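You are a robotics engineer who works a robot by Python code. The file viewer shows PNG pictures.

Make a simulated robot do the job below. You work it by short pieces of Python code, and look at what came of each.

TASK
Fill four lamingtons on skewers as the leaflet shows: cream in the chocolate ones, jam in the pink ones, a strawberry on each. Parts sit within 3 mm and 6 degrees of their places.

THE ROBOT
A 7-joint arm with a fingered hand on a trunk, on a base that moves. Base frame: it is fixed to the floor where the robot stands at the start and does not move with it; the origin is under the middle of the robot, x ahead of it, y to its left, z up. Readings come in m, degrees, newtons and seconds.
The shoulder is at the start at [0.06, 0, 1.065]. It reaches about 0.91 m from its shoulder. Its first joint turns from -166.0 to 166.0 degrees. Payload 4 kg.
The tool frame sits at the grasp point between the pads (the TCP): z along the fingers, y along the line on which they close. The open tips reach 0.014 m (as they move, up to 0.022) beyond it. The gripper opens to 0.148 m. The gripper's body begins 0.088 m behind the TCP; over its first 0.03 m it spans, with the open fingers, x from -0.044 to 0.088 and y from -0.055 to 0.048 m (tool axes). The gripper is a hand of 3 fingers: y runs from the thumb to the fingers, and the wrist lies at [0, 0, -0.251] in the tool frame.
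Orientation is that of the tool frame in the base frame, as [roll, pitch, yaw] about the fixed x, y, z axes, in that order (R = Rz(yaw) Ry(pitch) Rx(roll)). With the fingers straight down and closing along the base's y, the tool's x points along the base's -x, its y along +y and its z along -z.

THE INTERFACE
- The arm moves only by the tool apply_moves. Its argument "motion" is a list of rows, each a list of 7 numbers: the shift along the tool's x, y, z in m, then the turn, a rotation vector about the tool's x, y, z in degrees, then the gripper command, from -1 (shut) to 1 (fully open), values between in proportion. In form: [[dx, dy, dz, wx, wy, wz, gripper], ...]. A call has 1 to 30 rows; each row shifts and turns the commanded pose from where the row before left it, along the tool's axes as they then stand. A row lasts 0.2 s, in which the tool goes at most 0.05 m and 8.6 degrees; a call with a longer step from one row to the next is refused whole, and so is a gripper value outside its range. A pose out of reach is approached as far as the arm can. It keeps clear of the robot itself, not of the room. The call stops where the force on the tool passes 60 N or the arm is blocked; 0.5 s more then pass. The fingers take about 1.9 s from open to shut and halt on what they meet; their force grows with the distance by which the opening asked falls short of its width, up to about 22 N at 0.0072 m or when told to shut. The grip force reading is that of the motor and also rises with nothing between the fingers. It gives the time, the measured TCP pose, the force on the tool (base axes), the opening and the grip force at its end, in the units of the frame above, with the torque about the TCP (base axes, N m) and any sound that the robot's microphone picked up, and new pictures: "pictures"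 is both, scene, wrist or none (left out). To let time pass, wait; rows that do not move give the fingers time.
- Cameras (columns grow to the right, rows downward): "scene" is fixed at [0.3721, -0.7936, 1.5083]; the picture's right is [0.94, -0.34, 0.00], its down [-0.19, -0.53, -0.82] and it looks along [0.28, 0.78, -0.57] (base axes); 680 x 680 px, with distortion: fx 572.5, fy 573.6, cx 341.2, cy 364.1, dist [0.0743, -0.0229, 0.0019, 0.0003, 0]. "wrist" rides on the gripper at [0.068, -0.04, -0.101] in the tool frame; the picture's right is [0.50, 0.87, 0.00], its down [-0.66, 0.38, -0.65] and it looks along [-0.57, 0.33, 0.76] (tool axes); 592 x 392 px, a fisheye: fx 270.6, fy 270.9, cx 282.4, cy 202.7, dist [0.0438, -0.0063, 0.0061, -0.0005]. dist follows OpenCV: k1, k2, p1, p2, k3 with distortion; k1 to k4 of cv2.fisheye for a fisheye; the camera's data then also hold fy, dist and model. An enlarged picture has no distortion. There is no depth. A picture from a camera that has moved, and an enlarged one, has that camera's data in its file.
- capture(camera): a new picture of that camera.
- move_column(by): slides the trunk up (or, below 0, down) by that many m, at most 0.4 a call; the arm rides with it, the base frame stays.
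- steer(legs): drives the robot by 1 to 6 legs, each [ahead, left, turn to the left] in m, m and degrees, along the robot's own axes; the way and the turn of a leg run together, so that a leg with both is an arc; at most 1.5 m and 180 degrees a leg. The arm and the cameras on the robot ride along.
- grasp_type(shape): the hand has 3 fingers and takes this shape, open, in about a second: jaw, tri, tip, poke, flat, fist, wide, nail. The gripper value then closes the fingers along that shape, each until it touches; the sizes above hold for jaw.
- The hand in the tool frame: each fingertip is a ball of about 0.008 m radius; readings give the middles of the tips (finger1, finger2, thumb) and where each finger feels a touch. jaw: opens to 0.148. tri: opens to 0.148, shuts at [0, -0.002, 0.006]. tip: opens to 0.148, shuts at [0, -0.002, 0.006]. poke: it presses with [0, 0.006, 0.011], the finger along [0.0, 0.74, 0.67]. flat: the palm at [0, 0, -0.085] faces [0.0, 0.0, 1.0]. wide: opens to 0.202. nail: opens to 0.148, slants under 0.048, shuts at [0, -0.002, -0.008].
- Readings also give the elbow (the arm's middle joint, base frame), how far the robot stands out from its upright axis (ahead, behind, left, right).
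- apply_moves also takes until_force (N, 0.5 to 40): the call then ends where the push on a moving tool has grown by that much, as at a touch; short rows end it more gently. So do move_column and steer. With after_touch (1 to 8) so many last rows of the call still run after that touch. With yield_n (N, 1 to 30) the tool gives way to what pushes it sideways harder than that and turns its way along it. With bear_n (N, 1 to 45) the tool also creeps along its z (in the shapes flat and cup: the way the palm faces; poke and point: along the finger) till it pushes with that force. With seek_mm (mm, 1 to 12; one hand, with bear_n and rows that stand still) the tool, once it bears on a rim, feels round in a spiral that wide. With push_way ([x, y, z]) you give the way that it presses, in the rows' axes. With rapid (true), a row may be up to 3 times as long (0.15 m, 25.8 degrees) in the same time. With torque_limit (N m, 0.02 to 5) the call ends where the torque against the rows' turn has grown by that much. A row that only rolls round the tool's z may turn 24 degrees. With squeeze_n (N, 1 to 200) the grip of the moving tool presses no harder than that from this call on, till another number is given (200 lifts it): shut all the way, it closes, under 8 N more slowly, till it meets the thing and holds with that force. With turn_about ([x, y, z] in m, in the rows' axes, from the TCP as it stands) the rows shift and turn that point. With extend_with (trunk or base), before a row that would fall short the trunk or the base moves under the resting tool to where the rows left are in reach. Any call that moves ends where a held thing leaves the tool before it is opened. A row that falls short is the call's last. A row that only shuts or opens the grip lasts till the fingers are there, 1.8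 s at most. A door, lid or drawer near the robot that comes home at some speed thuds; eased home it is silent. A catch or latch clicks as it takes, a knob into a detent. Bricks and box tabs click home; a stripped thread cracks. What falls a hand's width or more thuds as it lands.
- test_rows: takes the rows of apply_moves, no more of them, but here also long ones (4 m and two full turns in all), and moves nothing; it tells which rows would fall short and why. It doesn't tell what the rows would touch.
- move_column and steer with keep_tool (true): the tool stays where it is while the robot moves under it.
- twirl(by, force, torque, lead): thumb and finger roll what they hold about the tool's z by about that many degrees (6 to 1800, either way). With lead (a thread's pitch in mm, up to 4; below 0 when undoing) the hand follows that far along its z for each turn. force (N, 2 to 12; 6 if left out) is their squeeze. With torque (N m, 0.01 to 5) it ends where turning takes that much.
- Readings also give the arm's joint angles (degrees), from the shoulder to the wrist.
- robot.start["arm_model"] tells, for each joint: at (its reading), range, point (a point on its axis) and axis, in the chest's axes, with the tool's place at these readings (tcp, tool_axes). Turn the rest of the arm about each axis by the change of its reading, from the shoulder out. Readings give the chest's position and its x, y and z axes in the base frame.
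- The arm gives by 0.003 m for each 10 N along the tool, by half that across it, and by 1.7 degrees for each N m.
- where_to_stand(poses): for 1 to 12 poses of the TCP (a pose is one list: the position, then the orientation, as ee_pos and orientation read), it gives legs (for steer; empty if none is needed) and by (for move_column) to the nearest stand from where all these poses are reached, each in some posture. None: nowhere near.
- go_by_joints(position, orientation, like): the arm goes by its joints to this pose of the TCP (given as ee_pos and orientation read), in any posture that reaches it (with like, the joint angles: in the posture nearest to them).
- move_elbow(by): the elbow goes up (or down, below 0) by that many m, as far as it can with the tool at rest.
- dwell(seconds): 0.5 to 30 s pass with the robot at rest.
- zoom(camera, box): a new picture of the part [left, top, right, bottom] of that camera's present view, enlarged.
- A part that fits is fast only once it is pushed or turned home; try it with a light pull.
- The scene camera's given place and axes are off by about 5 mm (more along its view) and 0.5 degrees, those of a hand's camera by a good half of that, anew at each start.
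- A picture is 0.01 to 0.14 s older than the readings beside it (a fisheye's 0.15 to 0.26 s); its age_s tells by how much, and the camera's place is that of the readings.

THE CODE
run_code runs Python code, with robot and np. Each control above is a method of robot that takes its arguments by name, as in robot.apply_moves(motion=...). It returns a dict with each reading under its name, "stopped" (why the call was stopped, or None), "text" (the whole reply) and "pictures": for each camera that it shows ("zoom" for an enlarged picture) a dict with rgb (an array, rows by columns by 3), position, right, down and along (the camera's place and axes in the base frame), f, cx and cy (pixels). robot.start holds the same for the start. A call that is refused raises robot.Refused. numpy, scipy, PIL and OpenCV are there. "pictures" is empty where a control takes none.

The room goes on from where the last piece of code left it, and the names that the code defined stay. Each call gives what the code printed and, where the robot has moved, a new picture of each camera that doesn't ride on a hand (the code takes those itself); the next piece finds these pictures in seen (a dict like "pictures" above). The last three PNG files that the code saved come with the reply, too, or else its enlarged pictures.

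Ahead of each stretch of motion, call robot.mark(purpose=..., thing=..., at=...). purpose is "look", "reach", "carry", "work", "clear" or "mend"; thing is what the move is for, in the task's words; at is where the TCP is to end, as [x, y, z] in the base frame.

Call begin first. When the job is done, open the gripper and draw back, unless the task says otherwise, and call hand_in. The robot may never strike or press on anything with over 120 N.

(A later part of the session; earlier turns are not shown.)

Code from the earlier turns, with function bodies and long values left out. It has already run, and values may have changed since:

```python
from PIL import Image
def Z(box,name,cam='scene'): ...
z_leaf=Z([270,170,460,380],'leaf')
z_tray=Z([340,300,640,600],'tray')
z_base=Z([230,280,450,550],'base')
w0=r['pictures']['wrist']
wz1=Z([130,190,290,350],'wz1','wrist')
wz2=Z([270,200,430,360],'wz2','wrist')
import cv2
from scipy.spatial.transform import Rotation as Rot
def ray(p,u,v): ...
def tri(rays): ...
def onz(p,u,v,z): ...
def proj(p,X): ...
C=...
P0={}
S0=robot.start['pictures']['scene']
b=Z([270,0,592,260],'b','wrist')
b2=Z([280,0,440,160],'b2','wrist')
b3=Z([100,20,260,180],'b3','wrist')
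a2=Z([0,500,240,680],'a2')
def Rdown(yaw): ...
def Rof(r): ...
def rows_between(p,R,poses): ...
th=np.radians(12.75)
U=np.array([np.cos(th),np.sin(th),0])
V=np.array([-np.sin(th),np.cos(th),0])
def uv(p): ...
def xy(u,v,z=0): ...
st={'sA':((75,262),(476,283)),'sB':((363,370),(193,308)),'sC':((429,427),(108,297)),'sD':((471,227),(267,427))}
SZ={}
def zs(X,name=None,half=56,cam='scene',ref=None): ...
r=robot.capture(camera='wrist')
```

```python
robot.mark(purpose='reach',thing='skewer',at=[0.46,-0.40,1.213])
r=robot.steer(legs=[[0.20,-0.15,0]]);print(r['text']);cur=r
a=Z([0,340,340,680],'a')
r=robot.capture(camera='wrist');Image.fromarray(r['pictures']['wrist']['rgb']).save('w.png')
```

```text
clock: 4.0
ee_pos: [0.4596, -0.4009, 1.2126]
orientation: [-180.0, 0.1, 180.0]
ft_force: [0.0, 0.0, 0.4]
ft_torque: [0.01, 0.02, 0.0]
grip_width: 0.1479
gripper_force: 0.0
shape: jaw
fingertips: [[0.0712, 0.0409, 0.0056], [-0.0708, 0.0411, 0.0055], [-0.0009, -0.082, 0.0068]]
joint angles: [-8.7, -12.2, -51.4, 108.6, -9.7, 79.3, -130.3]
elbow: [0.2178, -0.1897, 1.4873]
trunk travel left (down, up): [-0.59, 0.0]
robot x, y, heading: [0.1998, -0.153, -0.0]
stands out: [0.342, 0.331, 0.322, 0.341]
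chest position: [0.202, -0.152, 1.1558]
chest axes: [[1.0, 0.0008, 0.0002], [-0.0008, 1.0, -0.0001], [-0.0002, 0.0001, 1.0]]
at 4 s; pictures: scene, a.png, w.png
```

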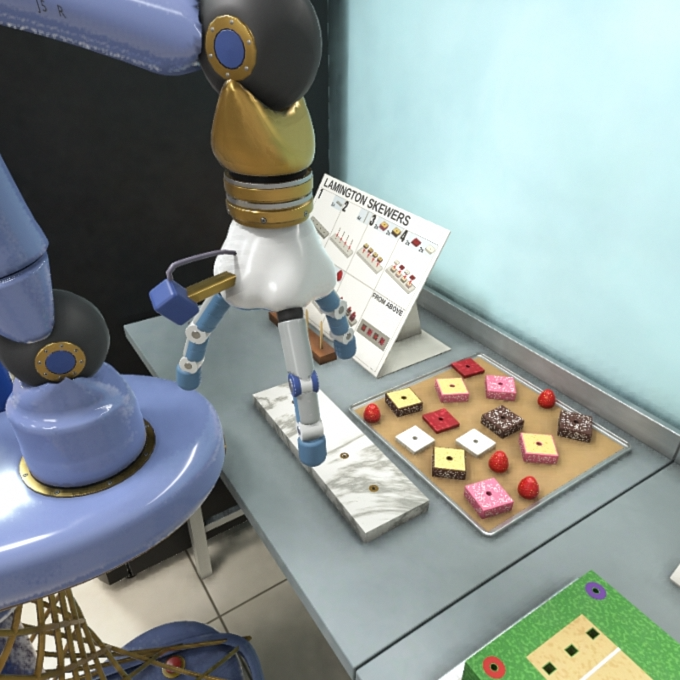

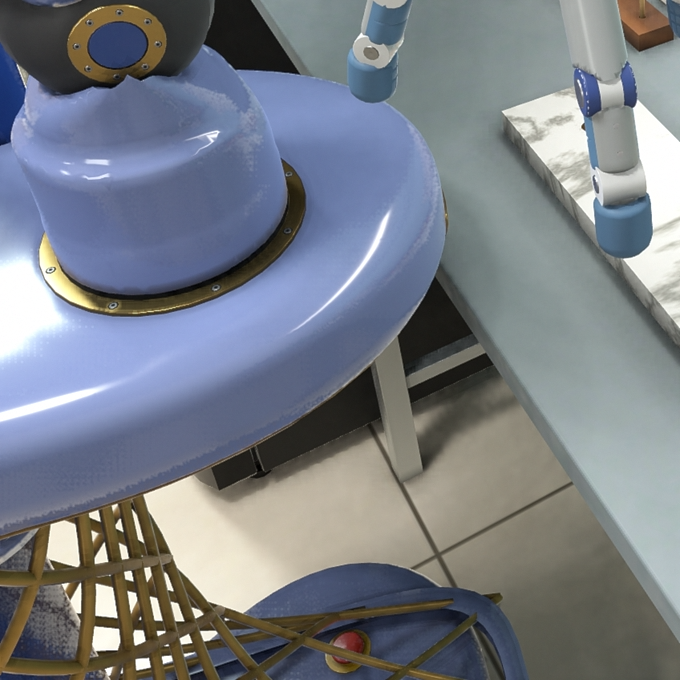

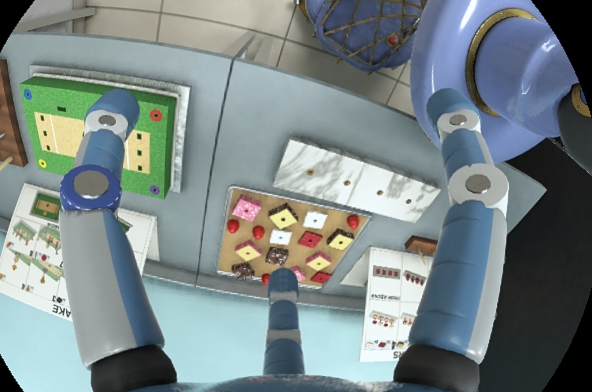

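```python
from scipy import ndimage as ndi
from scipy.optimize import least_squares, minimize
def camR(p): 
    M=np.stack([p['right'],p['down'],p['along']],1); u,s,vt=np.linalg.svd(M); return u@vt
CAL={'wrist':np.zeros(6),'scene':np.zeros(6)}
def corr(p):
    d=CAL[p['cam']];R=camR(p)
    return p['position']+R@d[:3], R@Rot.from_rotvec(d[3:]).as_matrix()
def projN(p,X):
    o,R=corr(p);c=(np.asarray(X,float)-o)@R
    x=c[...,0]/c[...,2];y=c[...,1]/c[...,2]
    if p.get('model')=='fisheye':
        r=np.hypot(x,y)+1e-12;t=np.arctan(r);k=p['dist'];td=t*(1+k[0]*t**2+k[1]*t**4+k[2]*t**6+k[3]*t**8)
        return np.stack([p['cx']+p['f']*x*td/r,p['cy']+p['fy']*y*td/r],-1)
    if p.get('model')=='radial':
        k=p['dist'];r2=x*x+y*y;s=1+k[0]*r2+k[1]*r2**2
        return np.stack([p['cx']+p['f']*(x*s+2*k[2]*x*y+k[3]*(r2+2*x*x)),p['cy']+p['fy']*(y*s+k[2]*(r2+2*y*y)+2*k[3]*x*y)],-1)
    return np.stack([p['cx']+p['f']*x,p['cy']+p['f']*y],-1)
def rayC(p,u,v):
    o,R=corr(p);_,d=ray(p,u,v);dc=camR(p).T@d;return o,R@dc
def onzC(p,u,v,z):
    o,d=rayC(p,u,v);return o+d*(z-o[2])/d[2]
def ortho(p,X,half=0.04,res=0.0002):
    n=int(round(half/res));g=np.arange(-n,n+1)*res
    W=np.asarray(X)[None,None,:]-g[:,None,None]*U-g[None,:,None]*V
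    m=projN(p,W).astype(np.float32)
    return cv2.remap(p['rgb'],m[...,0],m[...,1],cv2.INTER_CUBIC)
def samp(p,W,img=None):
    m=projN(p,W);img=p['rgb'].astype(np.float32) if img is None else img
    return np.stack([ndi.map_coordinates(img[...,c],[m[...,1],m[...,0]],order=1,mode='nearest') for c in range(3)],-1)
def circle(p,X,rs,search=0.005,dr=0.0004,clip=60):
    X=np.array(X,float);img=p['rgb'].astype(np.float32)
    a=np.linspace(0,2*np.pi,48,endpoint=False);E=np.stack([np.cos(a),np.sin(a),0*a],-1)
    def sc(C,r):
        C=np.atleast_2d(C)[:,None,:]
        d=samp(p,C+E*(r+dr),img)-samp(p,C+E*(r-dr),img)
        return np.sqrt(np.linalg.norm(d,axis=-1)).mean(-1)
    g=np.arange(-search,search+1e-9,0.0004);G=np.array([[i,j,0] for i in g for j in g])+X
    best=None
    for r in rs:
        s=sc(G,r);i=s.argmax()
        if best is None or s[i]>best[0]:best=(s[i],G[i],r)
    f=lambda v:-sc(best[1]+np.array([v[0],v[1],0])*1e-3,best[2]+v[2]*1e-3)[0]
    o=minimize(f,[0,0,0],method='Nelder-Mead',options=dict(initial_simplex=np.vstack([np.zeros(3),np.eye(3)*0.3]),xatol=0.01,fatol=1e-3))
    return best[1]+np.array([o.x[0],o.x[1],0])*1e-3,best[2]+o.x[2]*1e-3,-o.fun
def cap(cam):
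    p=robot.capture(camera=cam)['pictures'][cam];p['cam']=cam;return p
def zat(ref,X,half):
    u,v=projN(ref,X);u=int(round(u));v=int(round(v));H,Wd=ref['rgb'].shape[:2]
    u=min(max(u,half),Wd-half);v=min(max(v,half),H-half)
    p=robot.zoom(camera=ref['cam'],box=[u-half,v-half,u+half,v+half])['pictures']['zoom'];p['cam']=ref['cam'];return p
def sheet(ims,name,cols=4,size=None):
    if size: ims=[cv2.resize(i,(size,size),interpolation=cv2.INTER_AREA) for i in ims]
    h=max(i.shape[0] for i in ims);w=max(i.shape[1] for i in ims);rows=(len(ims)+cols-1)//cols
    S=np.zeros((h*rows,w*min(cols,len(ims)),3),np.uint8)
    for k,i in enumerate(ims):S[k//cols*h:k//cols*h+i.shape[0],k%cols*w:k%cols*w+i.shape[1]]=i
    Image.fromarray(S).save(name+'.png')
def drawc(p,X,r,half=0.012,label=''):
    res=half/100;im=ortho(p,X,half,res).copy();cv2.circle(im,(100,100),int(round(r/res)),(0,255,0),1);cv2.putText(im,label,(2,14),0,0.5,(0,0,255),1);return im
S0['cam']='scene'
for p in list(SZ.values())+[z_base,z_tray,z_leaf]:p['cam']='scene'
for p in (wz1,wz2):p['cam']='wrist'
OBS=[] # (point name, picture, view id, direction in camera frame)
def addobs(k,p,view,X=None,px=None,w=1.0):
    if X is not None: o,R=corr(p);dc=R.T@(np.asarray(X)-o)
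    else: dc=camR(p).T@ray(p,*px)[1]
    OBS.append(dict(k=k,cam=p['cam'],view=view,o=np.array(p['position']),R=camR(p),d=dc/np.linalg.norm(dc),w=w))
parts=['pTA','cBA','crA','crB','jA','cBB','pBB','pTB','jB','cTA','pBA','cTB'];holes=['H1','H2','H3','H4']
ims=[];fit={}
for k in holes+parts:
    X,r,s=circle(SZ[k],P0[k],[0.007] if k in holes else [0.0038,0.0042,0.0046]);fit[k]=X
    ims.append(drawc(SZ[k],X,r,label=k));print(k,X,round(r*2000,2),round(s,1))
sheet(ims,'c1')
W=cap('wrist');ims=[];fitw={};WZ={}
for k in holes+parts:
    WZ[k]=zat(W,P0[k],49)
    X,r,s=circle(WZ[k],P0[k],[0.007] if k in holes else [0.0038,0.0042,0.0046]);fitw[k]=X
    ims.append(drawc(WZ[k],X,r,label=k));print(k,X,round(r*2000,2),round(s,1))
sheet(ims,'c2')
```

```text
H1 [ 0.5665 -0.0207  0.8847] 13.91 15.7
H2 [ 0.5836 -0.0977  0.8841] 13.96 15.8
H3 [ 0.6009 -0.1751  0.8833] 14.05 15.6
H4 [ 0.6181 -0.2527  0.8825] 14.11 12.2
pTA [ 0.7711 -0.3176  0.8824] 7.82 12.5
cBA [ 0.752 -0.236  0.884] 10.22 15.6
crA [ 0.7285 -0.1655  0.8729] 7.85 12.6
crB [ 0.8186 -0.205   0.8724] 7.93 12.4
jA [ 0.7918 -0.1363  0.873 ] 8.53 8.9
cBB [ 0.7507 -0.0734  0.8841] 10.15 15.5
pBB [ 0.8482 -0.0709  0.8832] 7.85 11.5
pTB [ 0.9357 -0.0936  0.8824] 7.86 10.9
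jB [ 0.9162 -0.0129  0.8732] 8.22 8.9
cTA [ 0.8869 -0.1767  0.8812] 7.5 7.6
pBA [ 0.9028 -0.2528  0.8822] 7.94 12.0
cTB [ 0.994  -0.2265  0.8817] 8.15 7.2
H1 [ 0.5686 -0.0126  0.8847] 14.01 15.3
H2 [ 0.5859 -0.0901  0.8841] 14.02 15.1
H3 [ 0.6033 -0.1678  0.8833] 14.11 14.2
H4 [ 0.6207 -0.2461  0.8825] 14.23 12.0
pTA [ 0.7745 -0.3103  0.8824] 7.99 11.8
cBA [ 0.7551 -0.2283  0.884 ] 10.29 14.7
crA [ 0.7315 -0.1574  0.8729] 8.02 12.1
crB [ 0.8224 -0.1967  0.8724] 8.06 11.6
jA [ 0.7953 -0.1275  0.873 ] 8.4 8.6
cBB [ 0.7539 -0.0645  0.8841] 10.31 13.5
pBB [ 0.8521 -0.0611  0.8832] 7.99 10.3
pTB [ 0.9276 -0.0861  0.8824] 0.0 12.0
jB [ 0.9208 -0.0021  0.8732] 8.01 7.8
cTA [ 0.8853 -0.1717  0.8812] 8.79 7.6
pBA [ 0.9074 -0.2442  0.8822] 8.1 10.6
cTB [ 0.9967 -0.2285  0.8817] 7.75 8.3
at 4 s; pictures: c1.png, c2.png
```

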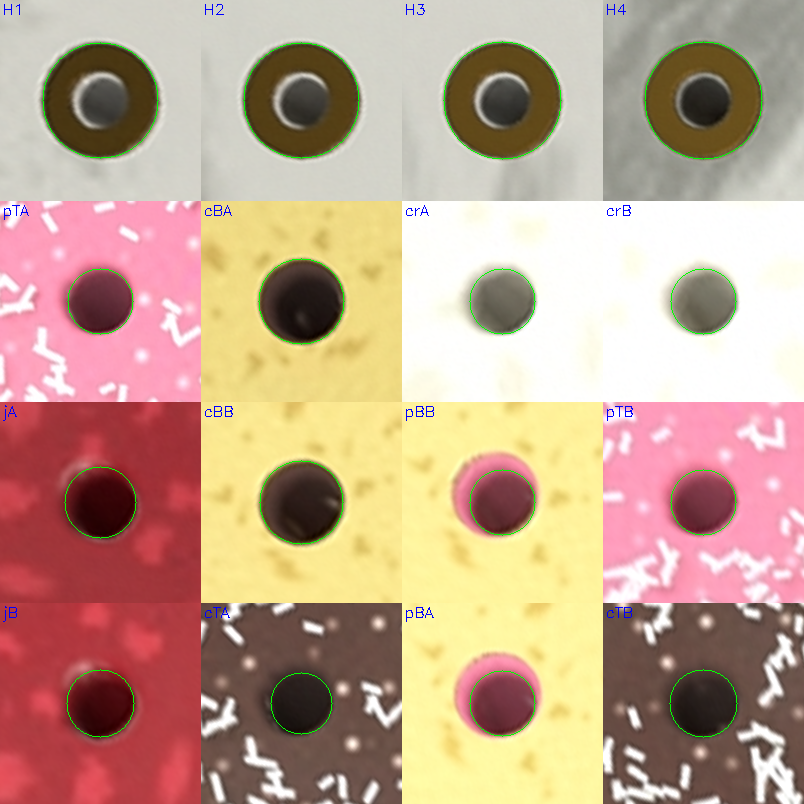

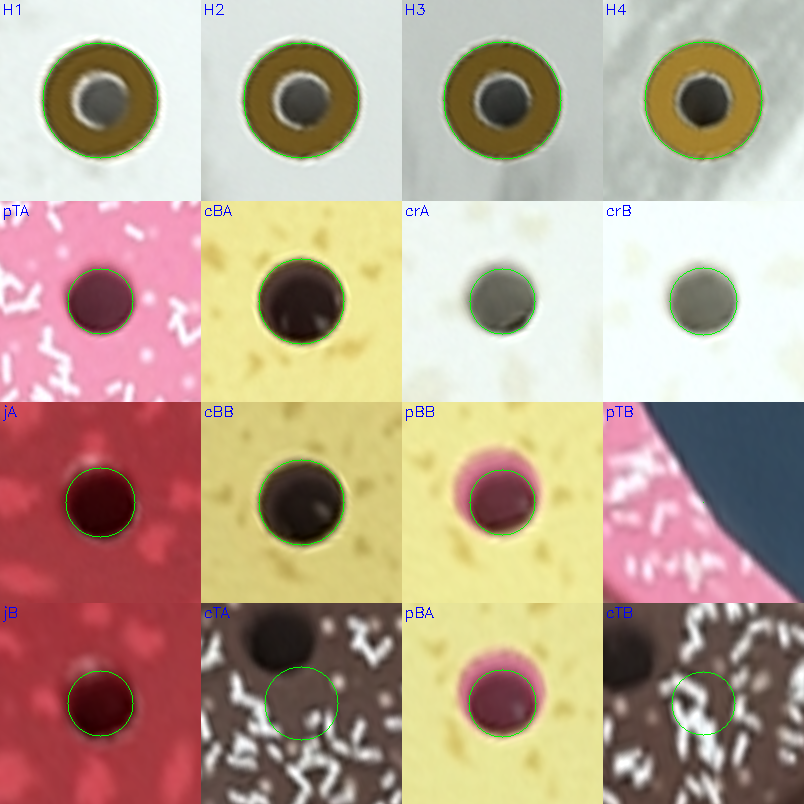

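```python
RH={k:([0.007] if k in holes else [0.0051] if k[1]=='B' and k[0] in 'cp' and len(k)==3 else [0.004]) for k in holes+parts}
RH['crB']=[0.004]
def obs_circle(k,p,view,X0,search=0.008,show=None,w=1.0):
    X,r,s=circle(p,X0,RH[k],search)
    if show is not None: show.append(drawc(p,X,r,label=k+' '+view))
    ok=abs(r-RH[k][0])<0.0005
    if ok: addobs(k,p,view,X,w=w)
    return X,r,ok
ims=[]
for k in holes+parts:
    obs_circle(k,SZ[k],'s',fit[k],0.002,ims)
    if k!='pTB': obs_circle(k,WZ[k],'w1',fitw[k],0.012,ims)
    if k!='H1': obs_circle(k,wz1,'w0',onzC(wz1,*C[k][3],P0[k][2]),0.002,ims,w=0.6)
obs_circle('H1',wz2,'w0',onzC(wz2,116,198.5,P0['H1'][2]),0.002,ims,w=0.6)
sheet(ims,'c1',8,120)
PT={k:v.copy() for k,v in P0.items()}
VO={}
def BA(verbose=True,groups=True):
    keys=sorted({o['k'] for o in OBS});views=sorted({o['view'] for o in OBS if o['cam']=='wrist'})
    ki={k:i for i,k in enumerate(keys)};vi={v:i for i,v in enumerate(views)}
    O=np.array([o['o'] for o in OBS]);RR=np.array([o['R'] for o in OBS]);D=np.array([o['d'] for o in OBS]);Wt=np.array([o['w'] for o in OBS])
    isw=np.array([o['cam']=='wrist' for o in OBS]);K=np.array([ki[o['k']] for o in OBS]);Vi=np.array([vi.get(o['view'],0) for o in OBS])
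    x0=np.concatenate([CAL['wrist'],CAL['scene'],np.array([PT[k] for k in keys]).ravel(),np.array([VO.get(v,np.zeros(6)) for v in views]).ravel()])
    G=[[k for k in g if k in ki] for g in (holes,['cBA','cBB','pBA','pBB'],['cTA','cTB','pTA','pTB'],['crA','crB','jA','jB'])]
    def res(x,raw=False):
        cw,cs=x[:6],x[6:12];P=x[12:12+3*len(keys)].reshape(-1,3);vo=x[12+3*len(keys):].reshape(-1,6)
        dt=np.where(isw[:,None],cw[:3],cs[:3]);dcam=np.where(isw[:,None],Rot.from_rotvec(cw[3:]).apply(D),Rot.from_rotvec(cs[3:]).apply(D))
        v=vo[Vi]*isw[:,None]
        o=O+np.einsum('nij,nj->ni',RR,dt)+v[:,:3];d=np.einsum('nij,nj->ni',RR,dcam);d=d+np.cross(v[:,3:],d)
        e=np.cross(P[K]-o,d)
        if raw:return np.linalg.norm(e,axis=1)
        out=[(e*Wt[:,None]/0.00015).ravel(),cw[:3]/0.002,cw[3:]/0.004,cs[:3]/0.005,cs[3:]/0.007,(vo[:,:3]/0.0004).ravel(),(vo[:,3:]/0.0008).ravel()]
        for g in G:
            if len(g)>1: z=P[[ki[k] for k in g],2];out.append((z-z.mean())/0.0001)
        out.append((P-x0[12:12+3*len(keys)].reshape(-1,3)).ravel()/0.05)
        return np.concatenate(out)
    s=least_squares(res,x0,x_scale=1e-3,loss='soft_l1',f_scale=2.5)
    x=s.x;CAL['wrist']=x[:6];CAL['scene']=x[6:12]
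    for k in keys:PT[k]=x[12+3*ki[k]:15+3*ki[k]]
    for v in views:VO[v]=x[12+3*len(keys)+6*vi[v]:][:6]
    e=res(x,True);sd=np.sqrt(np.diag(np.linalg.inv(s.jac.T@s.jac)))
    if verbose:
        print('wrist',x[:3]*1e3,np.degrees(x[3:6]),'sd',sd[:3]*1e3,np.degrees(sd[3:6]));print('scene',x[6:9]*1e3,np.degrees(x[9:12]))
        print('rms',np.sqrt((e**2).mean())*1e3,[(OBS[i]['k'],OBS[i]['view'],round(e[i]*1e3,2)) for i in np.argsort(-e)[:5]])
    return {k:sd[12+3*ki[k]:15+3*ki[k]] for k in keys}
sd=BA()
for k in holes+parts:print(k,PT[k],uv(PT[k]),sd[k]*1e3)
```

```text
wrist [-1.118   0.0592 -0.6203] [ 0.1252 -0.1006  0.0906] sd [1.9301 1.849  1.916 ] [0.0988 0.1035 0.1149]
scene [-2.7936 -0.3661 10.9879] [ 0.1436  0.0448 -0.1033]
rms 2.0904326900597825 [('cTB', 'w1', np.float64(11.13)), ('cTA', 'w1', np.float64(8.41)), ('cTA', 's', np.float64(2.96)), ('cTB', 's', np.float64(0.78)), ('cTB', 'w0', np.float64(0.67))]
H1 [ 0.5655 -0.0218  0.8902] [ 0.5467 -0.1461] [2.4047 2.5074 2.2513]
H2 [ 0.5821 -0.0985  0.8902] [ 0.546  -0.2245] [2.3607 2.3714 2.2508]
H3 [ 0.5988 -0.1753  0.8902] [ 0.5453 -0.3031] [2.331  2.2687 2.2508]
H4 [ 0.6154 -0.2523  0.8902] [ 0.5445 -0.3819] [2.3176 2.1991 2.2512]
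pTA [ 0.7656 -0.3158  0.8902] [ 0.677 -0.477] [2.6587 2.3033 2.3381]
cBA [ 0.7472 -0.2351  0.8911] [ 0.6769 -0.3942] [2.6317 2.3492 2.3122]
crA [ 0.724  -0.1659  0.8803] [ 0.6696 -0.3216] [2.6175 2.4165 2.3315]
crB [ 0.8124 -0.2049  0.8803] [ 0.7471 -0.3791] [2.8635 2.4653 2.3342]
jA [ 0.7864 -0.1368  0.8803] [ 0.7368 -0.307 ] [2.8224 2.539  2.3337]
cBB [ 0.7461 -0.0749  0.8911] [ 0.7112 -0.2378] [2.7406 2.6075 2.3128]
pBB [ 0.8422 -0.072   0.8911] [ 0.8056 -0.2561] [3.0516 2.7458 2.316 ]
pTB [ 0.9278 -0.095   0.8902] [ 0.8839 -0.2974] [3.3608 2.8358 2.3451]
jB [ 0.9092 -0.0146  0.8803] [ 0.8835 -0.2149] [3.367  2.9865 2.3385]
cTA [ 0.8758 -0.1771  0.89  ] [ 0.8151 -0.366 ] [3.2198 2.5959 2.3453]
pBA [ 0.8951 -0.2518  0.8911] [ 0.8175 -0.4431] [3.1327 2.5136 2.317 ]
cTB [ 0.9847 -0.2269  0.8903] [ 0.9103 -0.4386] [3.5323 2.698  2.3474]
at 4 s; pictures: c1.png
```

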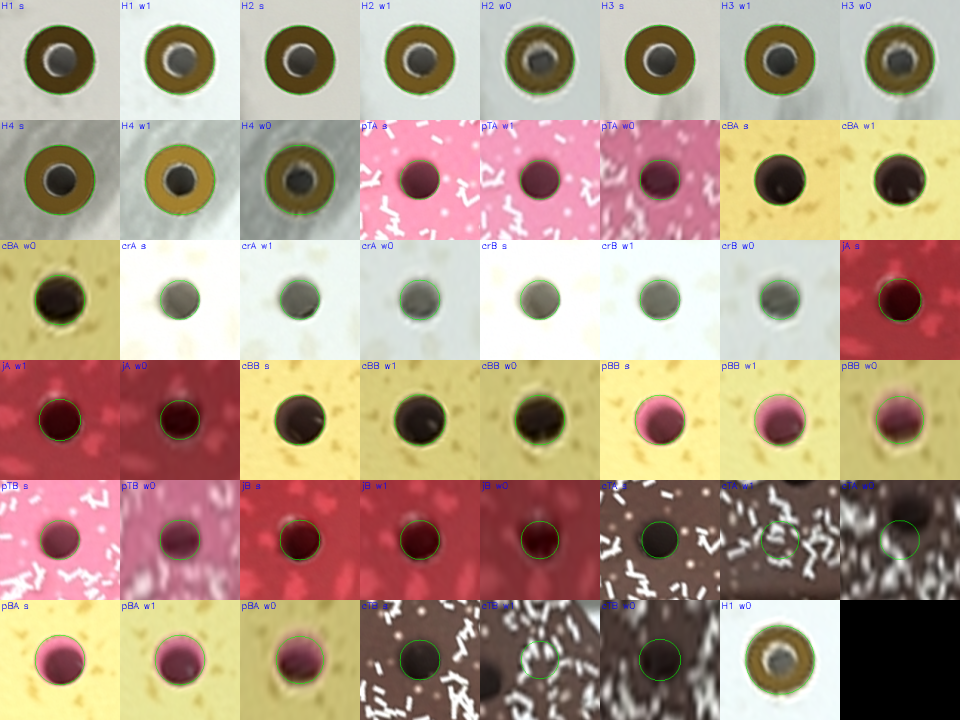

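```python
OBS[:]=[o for o in OBS if not((o['k']=='cTA' and o['cam']=='wrist') or (o['k']=='cTB' and o['view']=='w1'))]
sd=BA()
robot.mark(purpose='reach',thing='skewer',at=[0.529,-0.452,1.213])
r=robot.steer(legs=[[0.069,-0.052,0]]);print(r['text']);cur=r
W=cap('wrist');Image.fromarray(W['rgb']).save('w.png')
```

```text
wrist [-0.8749 -0.0921 -0.7748] [ 0.0388 -0.1393  0.0279] sd [1.8972 1.8479 1.9043] [0.0949 0.1028 0.1126]
scene [-2.4211 -0.7926  7.0989] [ 0.1474  0.1381 -0.2124]
rms 0.10847800455023 [('pBB', 'w0', np.float64(0.39)), ('cTB', 'w0', np.float64(0.31)), ('H4', 'w0', np.float64(0.2)), ('pBA', 'w0', np.float64(0.19)), ('cBB', 'w0', np.float64(0.17))]
clock: 5.6
ee_pos: [0.5301, -0.4557, 1.2122]
orientation: [-180.0, 0.1, 180.0]
ft_force: [0.5, -0.4, 0.2]
ft_torque: [0.01, -0.01, -0.04]
grip_width: 0.1479
gripper_force: 0.0
shape: jaw
fingertips: [[0.0712, 0.0409, 0.0056], [-0.0708, 0.0411, 0.0055], [-0.0009, -0.082, 0.0068]]
joint angles: [-8.7, -12.2, -51.4, 108.6, -9.7, 79.3, -130.3]
elbow: [0.286, -0.2422, 1.4906]
trunk travel left (down, up): [-0.59, 0.0]
robot x, y, heading: [0.2667, -0.2067, -0.1]
stands out: [0.342, 0.327, 0.322, 0.341]
chest position: [0.2704, -0.2066, 1.1544]
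chest axes: [[1.0, 0.0008, 0.0003], [-0.0008, 1.0, -0.0001], [-0.0003, 0.0001, 1.0]]
at 6 s; pictures: scene, w.png
```

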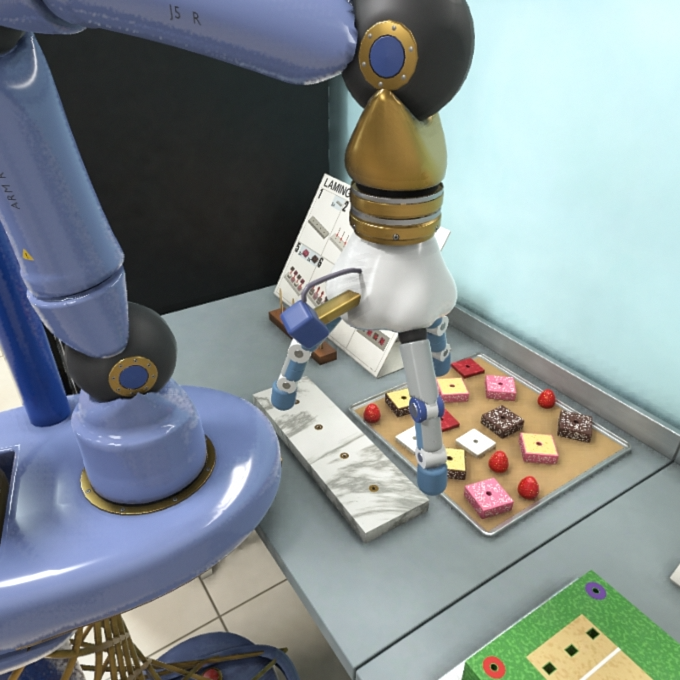

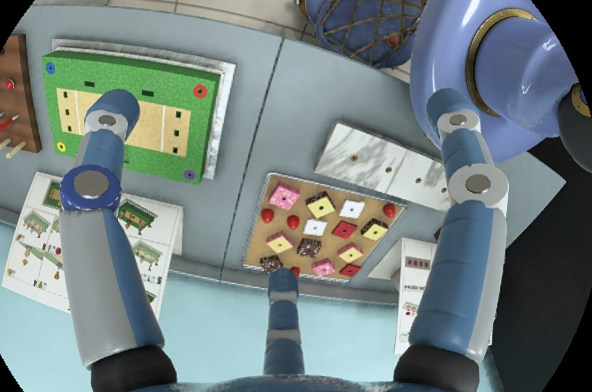

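```python
def darkfix(p,X,search):  # centre of the dark hole in a chocolate top
    im=ortho(p,X,search+0.005,0.0002).astype(float).mean(-1);g=ndi.gaussian_filter(im,7);g[:25]=g[-25:]=999;g[:,:25]=g[:,-25:]=999
    i,j=np.unravel_index(g.argmin(),g.shape);n=im.shape[0]//2
    return np.array(X)-(i-n)*0.0002*U-(j-n)*0.0002*V
def look_holes(W,view,keys,half=49,search=0.003,show=None,w=1.0):
    out={}
    for k in keys:
        u,v=projN(W,PT[k])
        if not(10<u<W['rgb'].shape[1]-10 and 10<v<W['rgb'].shape[0]-10):continue
        p=zat(W,PT[k],half);X0=PT[k];s=search
        if k.startswith('cT'):X0=darkfix(p,X0,search);s=0.0008
        X,r,ok=obs_circle(k,p,view,X0,s,show,w);out[k]=(X,r,ok)
    return out
ims=[];o=look_holes(W,'w2',[k for k in holes+parts if k!='H1'],show=ims);sheet(ims,'c1',8,120)
sd=BA()
# skewers
sk={'S1t':(220.5,169),'S2t':(298,230),'S3t':(379.5,295.5),'S4t':(468,367),'S1b':(229,327),'S2b':(305,392),'S3b':(385.5,461),'S4b':(471,535)}
for k,px in sk.items():
    addobs(k,SZ['S'],'s',px=px,w=0.5);addobs(k,wz2,'w0',px=C[k][3],w=0.2)
sd=BA()
for k in holes+list(sk):print(k,PT[k],uv(PT[k]),sd[k]*1e3)
zt=PT['H1'][2]-0.0225
print('leaflet foot',uv(onzC(z_leaf,378,672,zt)),uv(onzC(z_leaf,44,398,zt)))
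vL=uv(onzC(z_leaf,378,672,zt))[1];o,d=rayC(z_leaf,616,200);X=o+d*(vL-o@V)/(d@V);print('leaflet top',uv(X),X[2])
print('wall',uv(onzC(S0,678,460,zt)))
```

```text
wrist [-0.7107  0.113  -0.5887] [ 0.0192 -0.1758  0.1113] sd [1.8776 1.8443 1.8774] [0.085  0.0862 0.0935]
scene [-2.7604  0.2459  5.1673] [ 0.216   0.2918 -0.1548]
rms 0.11086538432362567 [('pBB', 'w0', np.float64(0.44)), ('cTB', 'w0', np.float64(0.35)), ('cBB', 'w0', np.float64(0.2)), ('crA', 'w0', np.float64(0.2)), ('crA', 'w2', np.float64(0.16))]
wrist [-0.7238  0.1101 -0.5645] [ 0.0222 -0.1754  0.1093] sd [1.8674 1.8339 1.8657] [0.0832 0.0858 0.0913]
scene [-2.6719  0.4088  5.2928] [ 0.2233  0.2857 -0.1532]
rms 0.21403287809893295 [('S4t', 'w0', np.float64(1.16)), ('S2b', 'w0', np.float64(0.66)), ('S4b', 'w0', np.float64(0.61)), ('S1b', 'w0', np.float64(0.52)), ('pBB', 'w0', np.float64(0.45))]
H1 [ 0.5705 -0.0177  0.8861] [ 0.5526 -0.1431] [2.1815 2.2495 2.0804]
H2 [ 0.5872 -0.0953  0.8861] [ 0.5517 -0.2225] [2.1434 2.157  2.0803]
H3 [ 0.6038 -0.1731  0.8861] [ 0.5507 -0.3021] [2.1137 2.0887 2.0798]
H4 [ 0.6205 -0.2511  0.8861] [ 0.5498 -0.3818] [2.0946 2.0414 2.0798]
S1t [0.6311 0.2978 0.9476] [0.6813 0.1512] [2.6443 3.4915 2.3225]
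S2t [0.6442 0.2444 0.9475] [0.6822 0.0962] [2.5886 3.2659 2.2973]
S3t [0.6569 0.1912 0.9471] [0.6829 0.0415] [2.5354 3.0652 2.274 ]
S4t [0.6698 0.1368 0.9467] [ 0.6835 -0.0144] [2.4886 2.9136 2.2688]
S1b [0.6311 0.2993 0.8832] [0.6816 0.1527] [2.6958 3.6111 2.4488]
S2b [0.6442 0.2454 0.883 ] [0.6825 0.0972] [2.638  3.3657 2.4151]
S3b [0.6568 0.19   0.8836] [0.6825 0.0404] [2.5787 3.1323 2.3767]
S4b [0.6696 0.1362 0.8834] [ 0.6832 -0.0149] [2.5282 2.9525 2.3556]
leaflet foot [ 0.734  -0.1347] [0.7289 0.2843]
leaflet top [ 0.8816 -0.1347] 1.1247927173717989
wall [ 1.0052 -0.5684]
at 6 s; pictures: c1.png
```

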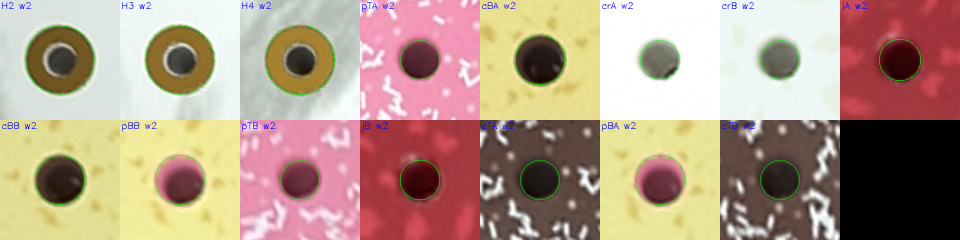

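```python
from scipy.spatial.transform import Slerp
YAW=102.75
def gw(w): return float(np.clip(-1+2*w/0.148,-1,1))
def spline(pts,blend):
    pts=[np.array(p,float) for p in pts];out=[pts[0]]
    for i in range(1,len(pts)-1):
        a,b,c=pts[i-1],pts[i],pts[i+1];bl=blend[i-1] if hasattr(blend,'__len__') else blend
        la=np.linalg.norm(a-b);lc=np.linalg.norm(c-b)
        if la<1e-6 or lc<1e-6: out.append(b);continue
        da=min(bl,la*(1 if i==1 else 0.5));dc=min(bl,lc*(1 if i==len(pts)-2 else 0.5))
        A=b+(a-b)/la*da;Cc=b+(c-b)/lc*dc
        for t in np.linspace(0,1,25):out.append((1-t)**2*A+2*t*(1-t)*b+t*t*Cc)
    out.append(pts[-1]);out=np.array(out)
    s=np.concatenate([[0],np.cumsum(np.linalg.norm(np.diff(out,axis=0),axis=1))])
    S=np.linspace(0,s[-1],600);return np.stack([np.interp(S,s,out[:,i]) for i in range(3)],1),S
def sm(x): x=np.clip(x,0,1);return x*x*(3-2*x)
def smr(x,e=0.25):
    x=np.clip(x,0,1);v=1/(1-e)
    return np.where(x<e,v*x*x/(2*e),np.where(x>1-e,1-v*(1-x)**2/(2*e),v*(x-e/2)))
def plan(p0,R0,g0,pts,R1=None,g1=None,blend=0.05,vmax=0.22,acc=0.35,slow0=(0,0.04),slow1=(0,0.04),rot=(0,0),grip=(0,0),wmax=40):
    """slow0/slow1: (length, speed) at start/end; rot/grip: metres of path kept free of turning/gripping at start/end"""
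    P,S=spline([p0]+list(pts),blend);L=S[-1];R1=R0 if R1 is None else R1;g1=g0 if g1 is None else g1
    w=Rot.from_matrix(R0.T@R1).as_rotvec();fr=smr((S-rot[0])/max(L-rot[0]-rot[1],1e-6));fg=smr((S-grip[0])/max(L-grip[0]-grip[1],1e-6))
    v=np.full(len(S),vmax);v[S<slow0[0]]=slow0[1];v[S>L-slow1[0]]=np.minimum(slow1[1],v[S>L-slow1[0]])
    dth=np.abs(np.gradient(fr*np.degrees(np.linalg.norm(w)),S))+1e-9;v=np.minimum(v,wmax/dth)
    dg=np.abs(np.gradient(fg*(g1-g0),S))+1e-9;v=np.minimum(v,1.0/dg)
    ds=S[1]-S[0];v[0]=v[-1]=min(0.01,vmax)
    for i in range(1,len(v)):v[i]=min(v[i],np.sqrt(v[i-1]**2+2*acc*ds))
    for i in range(len(v)-2,-1,-1):v[i]=min(v[i],np.sqrt(v[i+1]**2+2*acc*ds))
    T=np.concatenate([[0],np.cumsum(2*ds/(v[1:]+v[:-1]))]);n=max(1,int(np.ceil(T[-1]/0.2)));t=np.linspace(0,T[-1],n+1)[1:]
    return [(np.array([np.interp(x,T,P[:,i]) for i in range(3)]),R0@Rot.from_rotvec(w*np.interp(x,T,fr)).as_matrix(),g0+(g1-g0)*np.interp(x,T,fg)) for x in t]
G=1.0;LOG=[]
def brief(r):
    print('t',r['clock'],'pos',r['ee_pos'],'ori',r['orientation'],'F',r['ft_force'],'T',r['ft_torque'],'w',r['grip_width'],'gf',r['gripper_force'],'stop',r['stopped'])
    print('   q',r['joint angles'],'elbow',r['elbow'],'chest z',r['chest position'][2],'tips',r['fingertips'])
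    known=('clock','ee_pos','orientation','ft_force','ft_torque','grip_width','gripper_force','shape','fingertips','joint angles','elbow','trunk travel','robot x','stands out','chest')
    for l in r['text'].split('\n'):
        if not l.startswith(known):print('   |',l)
def send(rows,quiet=False,**kw):
    global cur,G
    for i in range(0,len(rows),30):
        r=robot.apply_moves(motion=rows[i:i+30],**kw);cur=r;LOG.append(r);G=rows[i:i+30][-1][6]
        if r['stopped']:break
    if not quiet:brief(r)
    return r
def pos():return np.array(cur['ee_pos'])
def mk(pts,R1=None,g1=None,**kw):
    return rows_between(pos(),Rof(cur),plan(pos(),Rof(cur),G,pts,R1,g1,**kw))
def test(rows):
    t=robot.test_rows(motion=rows[:30])['text'].split('\n')[0];print(len(rows),'rows:',t);return 'every row' in t
def go(pts,R1=None,g1=None,purpose=None,thing=None,call={},**kw):
    rows=mk(pts,R1,g1,**kw)
    if not test(rows): raise RuntimeError('out of reach')
    if purpose:robot.mark(purpose=purpose,thing=thing,at=[float(x) for x in pts[-1]])
    return send(rows,**call)
tgt=(PT['S4t']+PT['S4b'])/2;tgt[2]=0.98
go([xy(0.57,-0.30,1.13),xy(0.675,-0.04,1.05),tgt],Rdown(YAW),gw(0.035),'reach','skewer',blend=0.15,rot=(0,0.06),grip=(0.1,0.1))
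print(tgt)
W=cap('wrist');Image.fromarray(W['rgb']).save('w.png')
p=zat(W,(PT['S4t']+PT['S4b'])/2,70);Image.fromarray(p['rgb']).save('wz.png')
```

```text
19 rows: every row is in reach
t 9.8 pos [0.6675, 0.1381, 0.9814] ori [-179.5, 0.1, 102.9] F [0.0, 0.0, -0.4] T [-0.01, 0.01, 0.0] w 0.0347 gf 0.0 stop None
   q [-38.7, 33.5, 8.9, 97.8, -6.3, 49.6, 37.4] elbow [0.4947, -0.0659, 1.4168] chest z 1.1544 tips [[0.022, 0.0128, 0.0065], [-0.0218, 0.0129, 0.0061], [-0.0008, -0.0247, 0.0063]]
   | joints allow a turn about the tool's z of: [180.0, -250.0]
[0.6697 0.1365 0.98  ]
at 10 s; pictures: scene, w.png, wz.png
```

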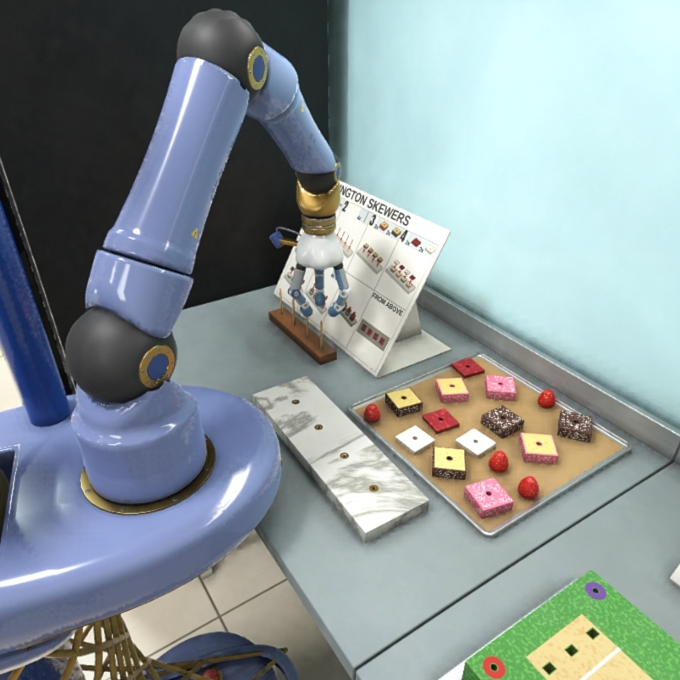

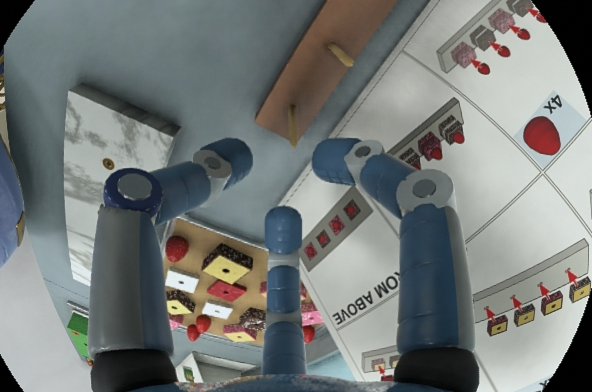

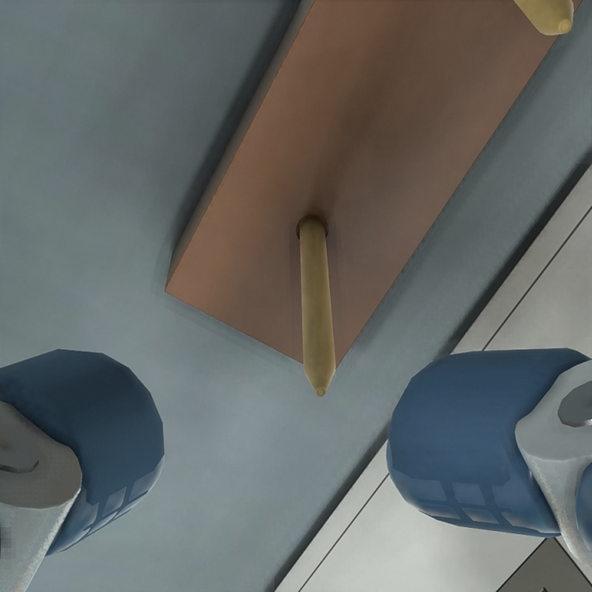

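```python
r=robot.capture(camera='wrist');print(r.get('ee_pos'),r.get('orientation'),r['pictures']['wrist']['position'],W['position'])
addobs('S4t',p,'w3',px=(320.5,392));addobs('S4b',p,'w3',px=(312.5,231))
p3=zat(W,(PT['S3t']+PT['S3b'])/2,49)
ims=[];o=look_holes(W,'w3',['H1','cBB','jA','crA'],search=0.005,show=ims);
sd=BA()
for k in holes+['S4t','S4b']:print(k,PT[k],uv(PT[k]),sd[k]*1e3)
SC=cap('scene');q=zat(SC,pos()+[0,0,-0.01],80)
sheet(ims,'c1',8,120);Image.fromarray(q['rgb']).save('sz.png');Image.fromarray(p3['rgb']).save('wz.png')
```

```text
None None [0.6146 0.1948 1.0841] [0.6146 0.1948 1.0841]
wrist [0.0049 2.085  1.0918] [-0.0456 -0.1147  0.0979] sd [0.9592 1.549  1.611 ] [0.0638 0.0734 0.0843]
scene [-1.7196 -0.6974  6.4784] [ 0.289   0.3007 -0.1789]
rms 0.21993930209772475 [('S4t', 'w0', np.float64(1.29)), ('S2b', 'w0', np.float64(0.68)), ('S4b', 'w0', np.float64(0.6)), ('S1b', 'w0', np.float64(0.57)), ('pBB', 'w0', np.float64(0.46))]
H1 [ 0.5729 -0.0141  0.8857] [ 0.5557 -0.1402] [0.8124 0.8466 2.069 ]
H2 [ 0.5896 -0.092   0.8857] [ 0.5548 -0.2198] [0.7426 0.7458 2.0706]
H3 [ 0.6063 -0.17    0.8857] [ 0.5538 -0.2996] [0.6911 0.6654 2.0704]
H4 [ 0.623  -0.2481  0.8857] [ 0.5529 -0.3795] [0.6642 0.6139 2.0705]
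S4t [0.6725 0.1406 0.9468] [ 0.687  -0.0113] [0.8866 0.9751 2.087 ]
S4b [0.6725 0.1407 0.8829] [ 0.687  -0.0112] [0.8844 0.9659 2.1372]
at 10 s; pictures: c1.png, sz.png, wz.png
```

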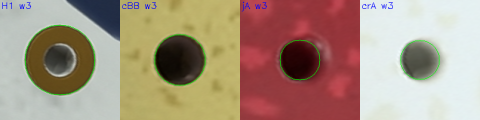

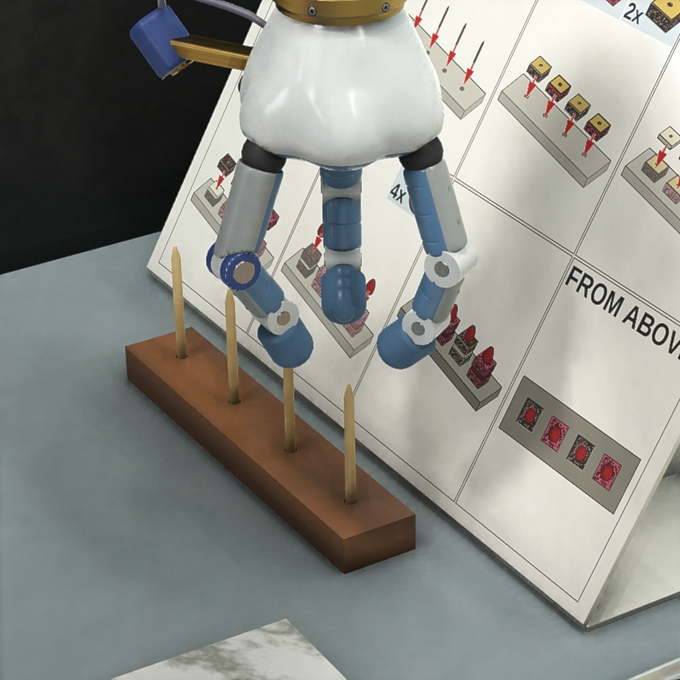

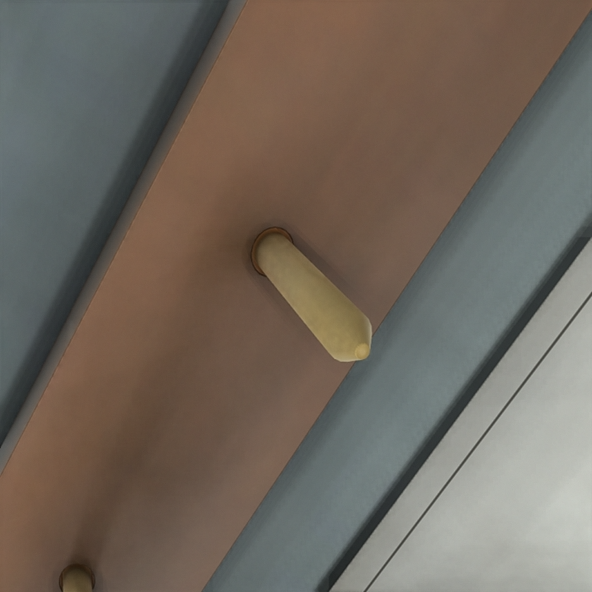

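```python
w0['cam']='wrist'
print(camR(w0), Rof(robot.start).T@camR(w0), Rof(robot.start).T@(w0['position']-robot.start['ee_pos']))
print(Rof(cur).T@camR(W), Rof(cur).T@(W['position']-pos()))
print(robot.capture(camera='wrist')['text'])
print(cur.keys())
```

```text
[[-0.4992  0.6555  0.5667]
 [ 0.8665  0.3782  0.3259]
 [-0.0006  0.6537 -0.7568]] [[ 0.4992 -0.6566 -0.5653]
 [ 0.8665  0.3782  0.3259]
 [-0.0002 -0.6525  0.7578]] [ 0.0662 -0.0399 -0.1001]
[[ 0.501  -0.6551 -0.5655]
 [ 0.8655  0.3786  0.328 ]
 [-0.0008 -0.6538  0.7567]] [ 0.0669 -0.0398 -0.1025]
taken
dict_keys(['stopped', 'text', 'clock', 'ee_pos', 'orientation', 'ft_force', 'ft_torque', 'grip_width', 'gripper_force', 'shape', 'fingertips', 'joint angles', 'elbow', "joints allow a turn about the tool's z of", 'trunk travel left (down, up)', 'robot x, y, heading', 'stands out', 'chest position', 'chest axes', 'pictures'])
at 10 s; pictures: none, as the robot has not moved
```

```python
seenv={}
for o in OBS:
    if o['cam']=='wrist':seenv[o['view']]=o
for v,o in seenv.items():print(v,o['o'],o['R'][2],o['R'][0],VO[v][:3]*1e3,np.degrees(VO[v][3:]))
AM=robot.start['arm_model']
def FK(q,chest=(0,0,0),ax=np.eye(3)):
    p=np.array(AM['tcp'],float);R=np.array(AM['tool_axes'],float).T
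    for j in range(6,-1,-1):
        Q=Rot.from_rotvec(np.array(AM['axis'][j])*np.radians(q[j]-AM['at'][j])).as_matrix();c=np.array(AM['point'][j])
        p=c+Q@(p-c);R=Q@R
    A=np.array(ax).T
    return np.array(chest)+A@p,A@R
p_,R_=FK(cur['joint angles'],[0.2703,-0.2055,1.1548]);print(p_,Rot.from_matrix(R_).as_euler('xyz',degrees=True),cur['chest position'],cur['chest axes'])
```

```text
w1 [ 0.3917 -0.4419  1.315 ] [ 0.0006  0.6536 -0.7569] [-0.5018  0.6548  0.5651] [ 0.4414 -0.6121 -0.2681] [-0.0554 -0.0184 -0.0914]
w0 [ 0.1924 -0.2906  1.2231] [-0.0006  0.6537 -0.7568] [-0.4992  0.6555  0.5667] [-0.4671  0.1595  0.2379] [0.065  0.0017 0.0279]
w2 [ 0.4619 -0.4971  1.3148] [ 0.      0.654  -0.7565] [-0.5002  0.655   0.5663] [0.0009 0.4596 0.0361] [-0.0126  0.032   0.0229]
w3 [0.6146 0.1948 1.0841] [-0.0077  0.6516 -0.7585] [0.7317 0.5206 0.4399] [ 0.0131 -0.0939  0.0092] [-0.0147 -0.0095  0.0164]
[0.668  0.1372 0.9812] [-179.6009    0.1307  102.8676] [0.2704, -0.2063, 1.1544] [[1.0, 0.0008, 0.0], [-0.0008, 1.0, -0.0001], [0.0, 0.0001, 1.0]]
at 10 s; pictures: none, as the robot has not moved
```

```python
TC=np.array([0.0682,-0.0397,-0.101])
al=np.radians(40.83);RC=np.stack([[0.5,np.sqrt(3)/2,0],[-np.cos(al)*np.sqrt(3)/2,np.cos(al)*0.5,-np.sin(al)],[-np.sin(al)*np.sqrt(3)/2,np.sin(al)*0.5,np.cos(al)]],1);print(RC)
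def setpose(p,o,R):p['position']=o;p['right'],p['down'],p['along']=R[:,0],R[:,1],R[:,2]
NV=[3]
def cap(cam):
    p=robot.capture(camera=cam)['pictures'][cam];p['cam']=cam
    if cam=='wrist':
        R1=camR(p);R2=Rof(cur)@RC;R=R1@Rot.from_rotvec(0.4*Rot.from_matrix(R1.T@R2).as_rotvec()).as_matrix()
        o=0.5*(p['position']+pos()+R@RC.T@TC);setpose(p,o,R);NV[0]+=1;p['view']='w%d'%NV[0]
    else:p['view']='s'
    return p
def zat(ref,X,half):
    u,v=projN(ref,X);u=int(round(u));v=int(round(v));H,Wd=ref['rgb'].shape[:2]
    u=min(max(u,half),Wd-half);v=min(max(v,half),H-half)
    p=robot.zoom(camera=ref['cam'],box=[u-half,v-half,u+half,v+half])['pictures']['zoom'];p['cam']=ref['cam'];p['view']=ref.get('view')
    setpose(p,ref['position'],camR(ref));return p
def toolpose(p):
    R=camR(p)@RC.T;return p['position']-R@TC,R
tgt=PT['S4t']*0.4+PT['S4b']*0.6;tgt[2]=0.914
go([tgt+[0,0,0.04],tgt],Rdown(YAW),None,'reach','skewer',blend=0.02,vmax=0.1)
print(tgt)
W=cap('wrist');print(toolpose(W)[0]);p=zat(W,pos(),70);Image.fromarray(p['rgb']).save('wz.png')
SC=cap('scene');q=zat(SC,pos(),56);Image.fromarray(q['rgb']).save('sz.png')
```

```text
[[ 0.5    -0.6553 -0.5662]
 [ 0.866   0.3783  0.3269]
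 [ 0.     -0.6538  0.7567]]
5 rows: every row is in reach
t 11.2 pos [0.6746, 0.1389, 0.9129] ori [179.8, 0.0, 102.9] F [0.0, 0.6, 0.1] T [0.04, 0.0, -0.01] w 0.0352 gf 0.1 stop None
   q [-39.4, 41.1, 7.5, 98.6, -7.8, 40.7, 38.2] elbow [0.5194, -0.0453, 1.386] chest z 1.1544 tips [[0.022, 0.0128, 0.0065], [-0.0218, 0.0129, 0.0061], [-0.0008, -0.0247, 0.0063]]
   | joints allow a turn about the tool's z of: [180.0, -250.0]
[0.6725 0.1406 0.914 ]
[0.6744 0.1386 0.9129]
at 11 s; pictures: scene, wz.png, sz.png
```

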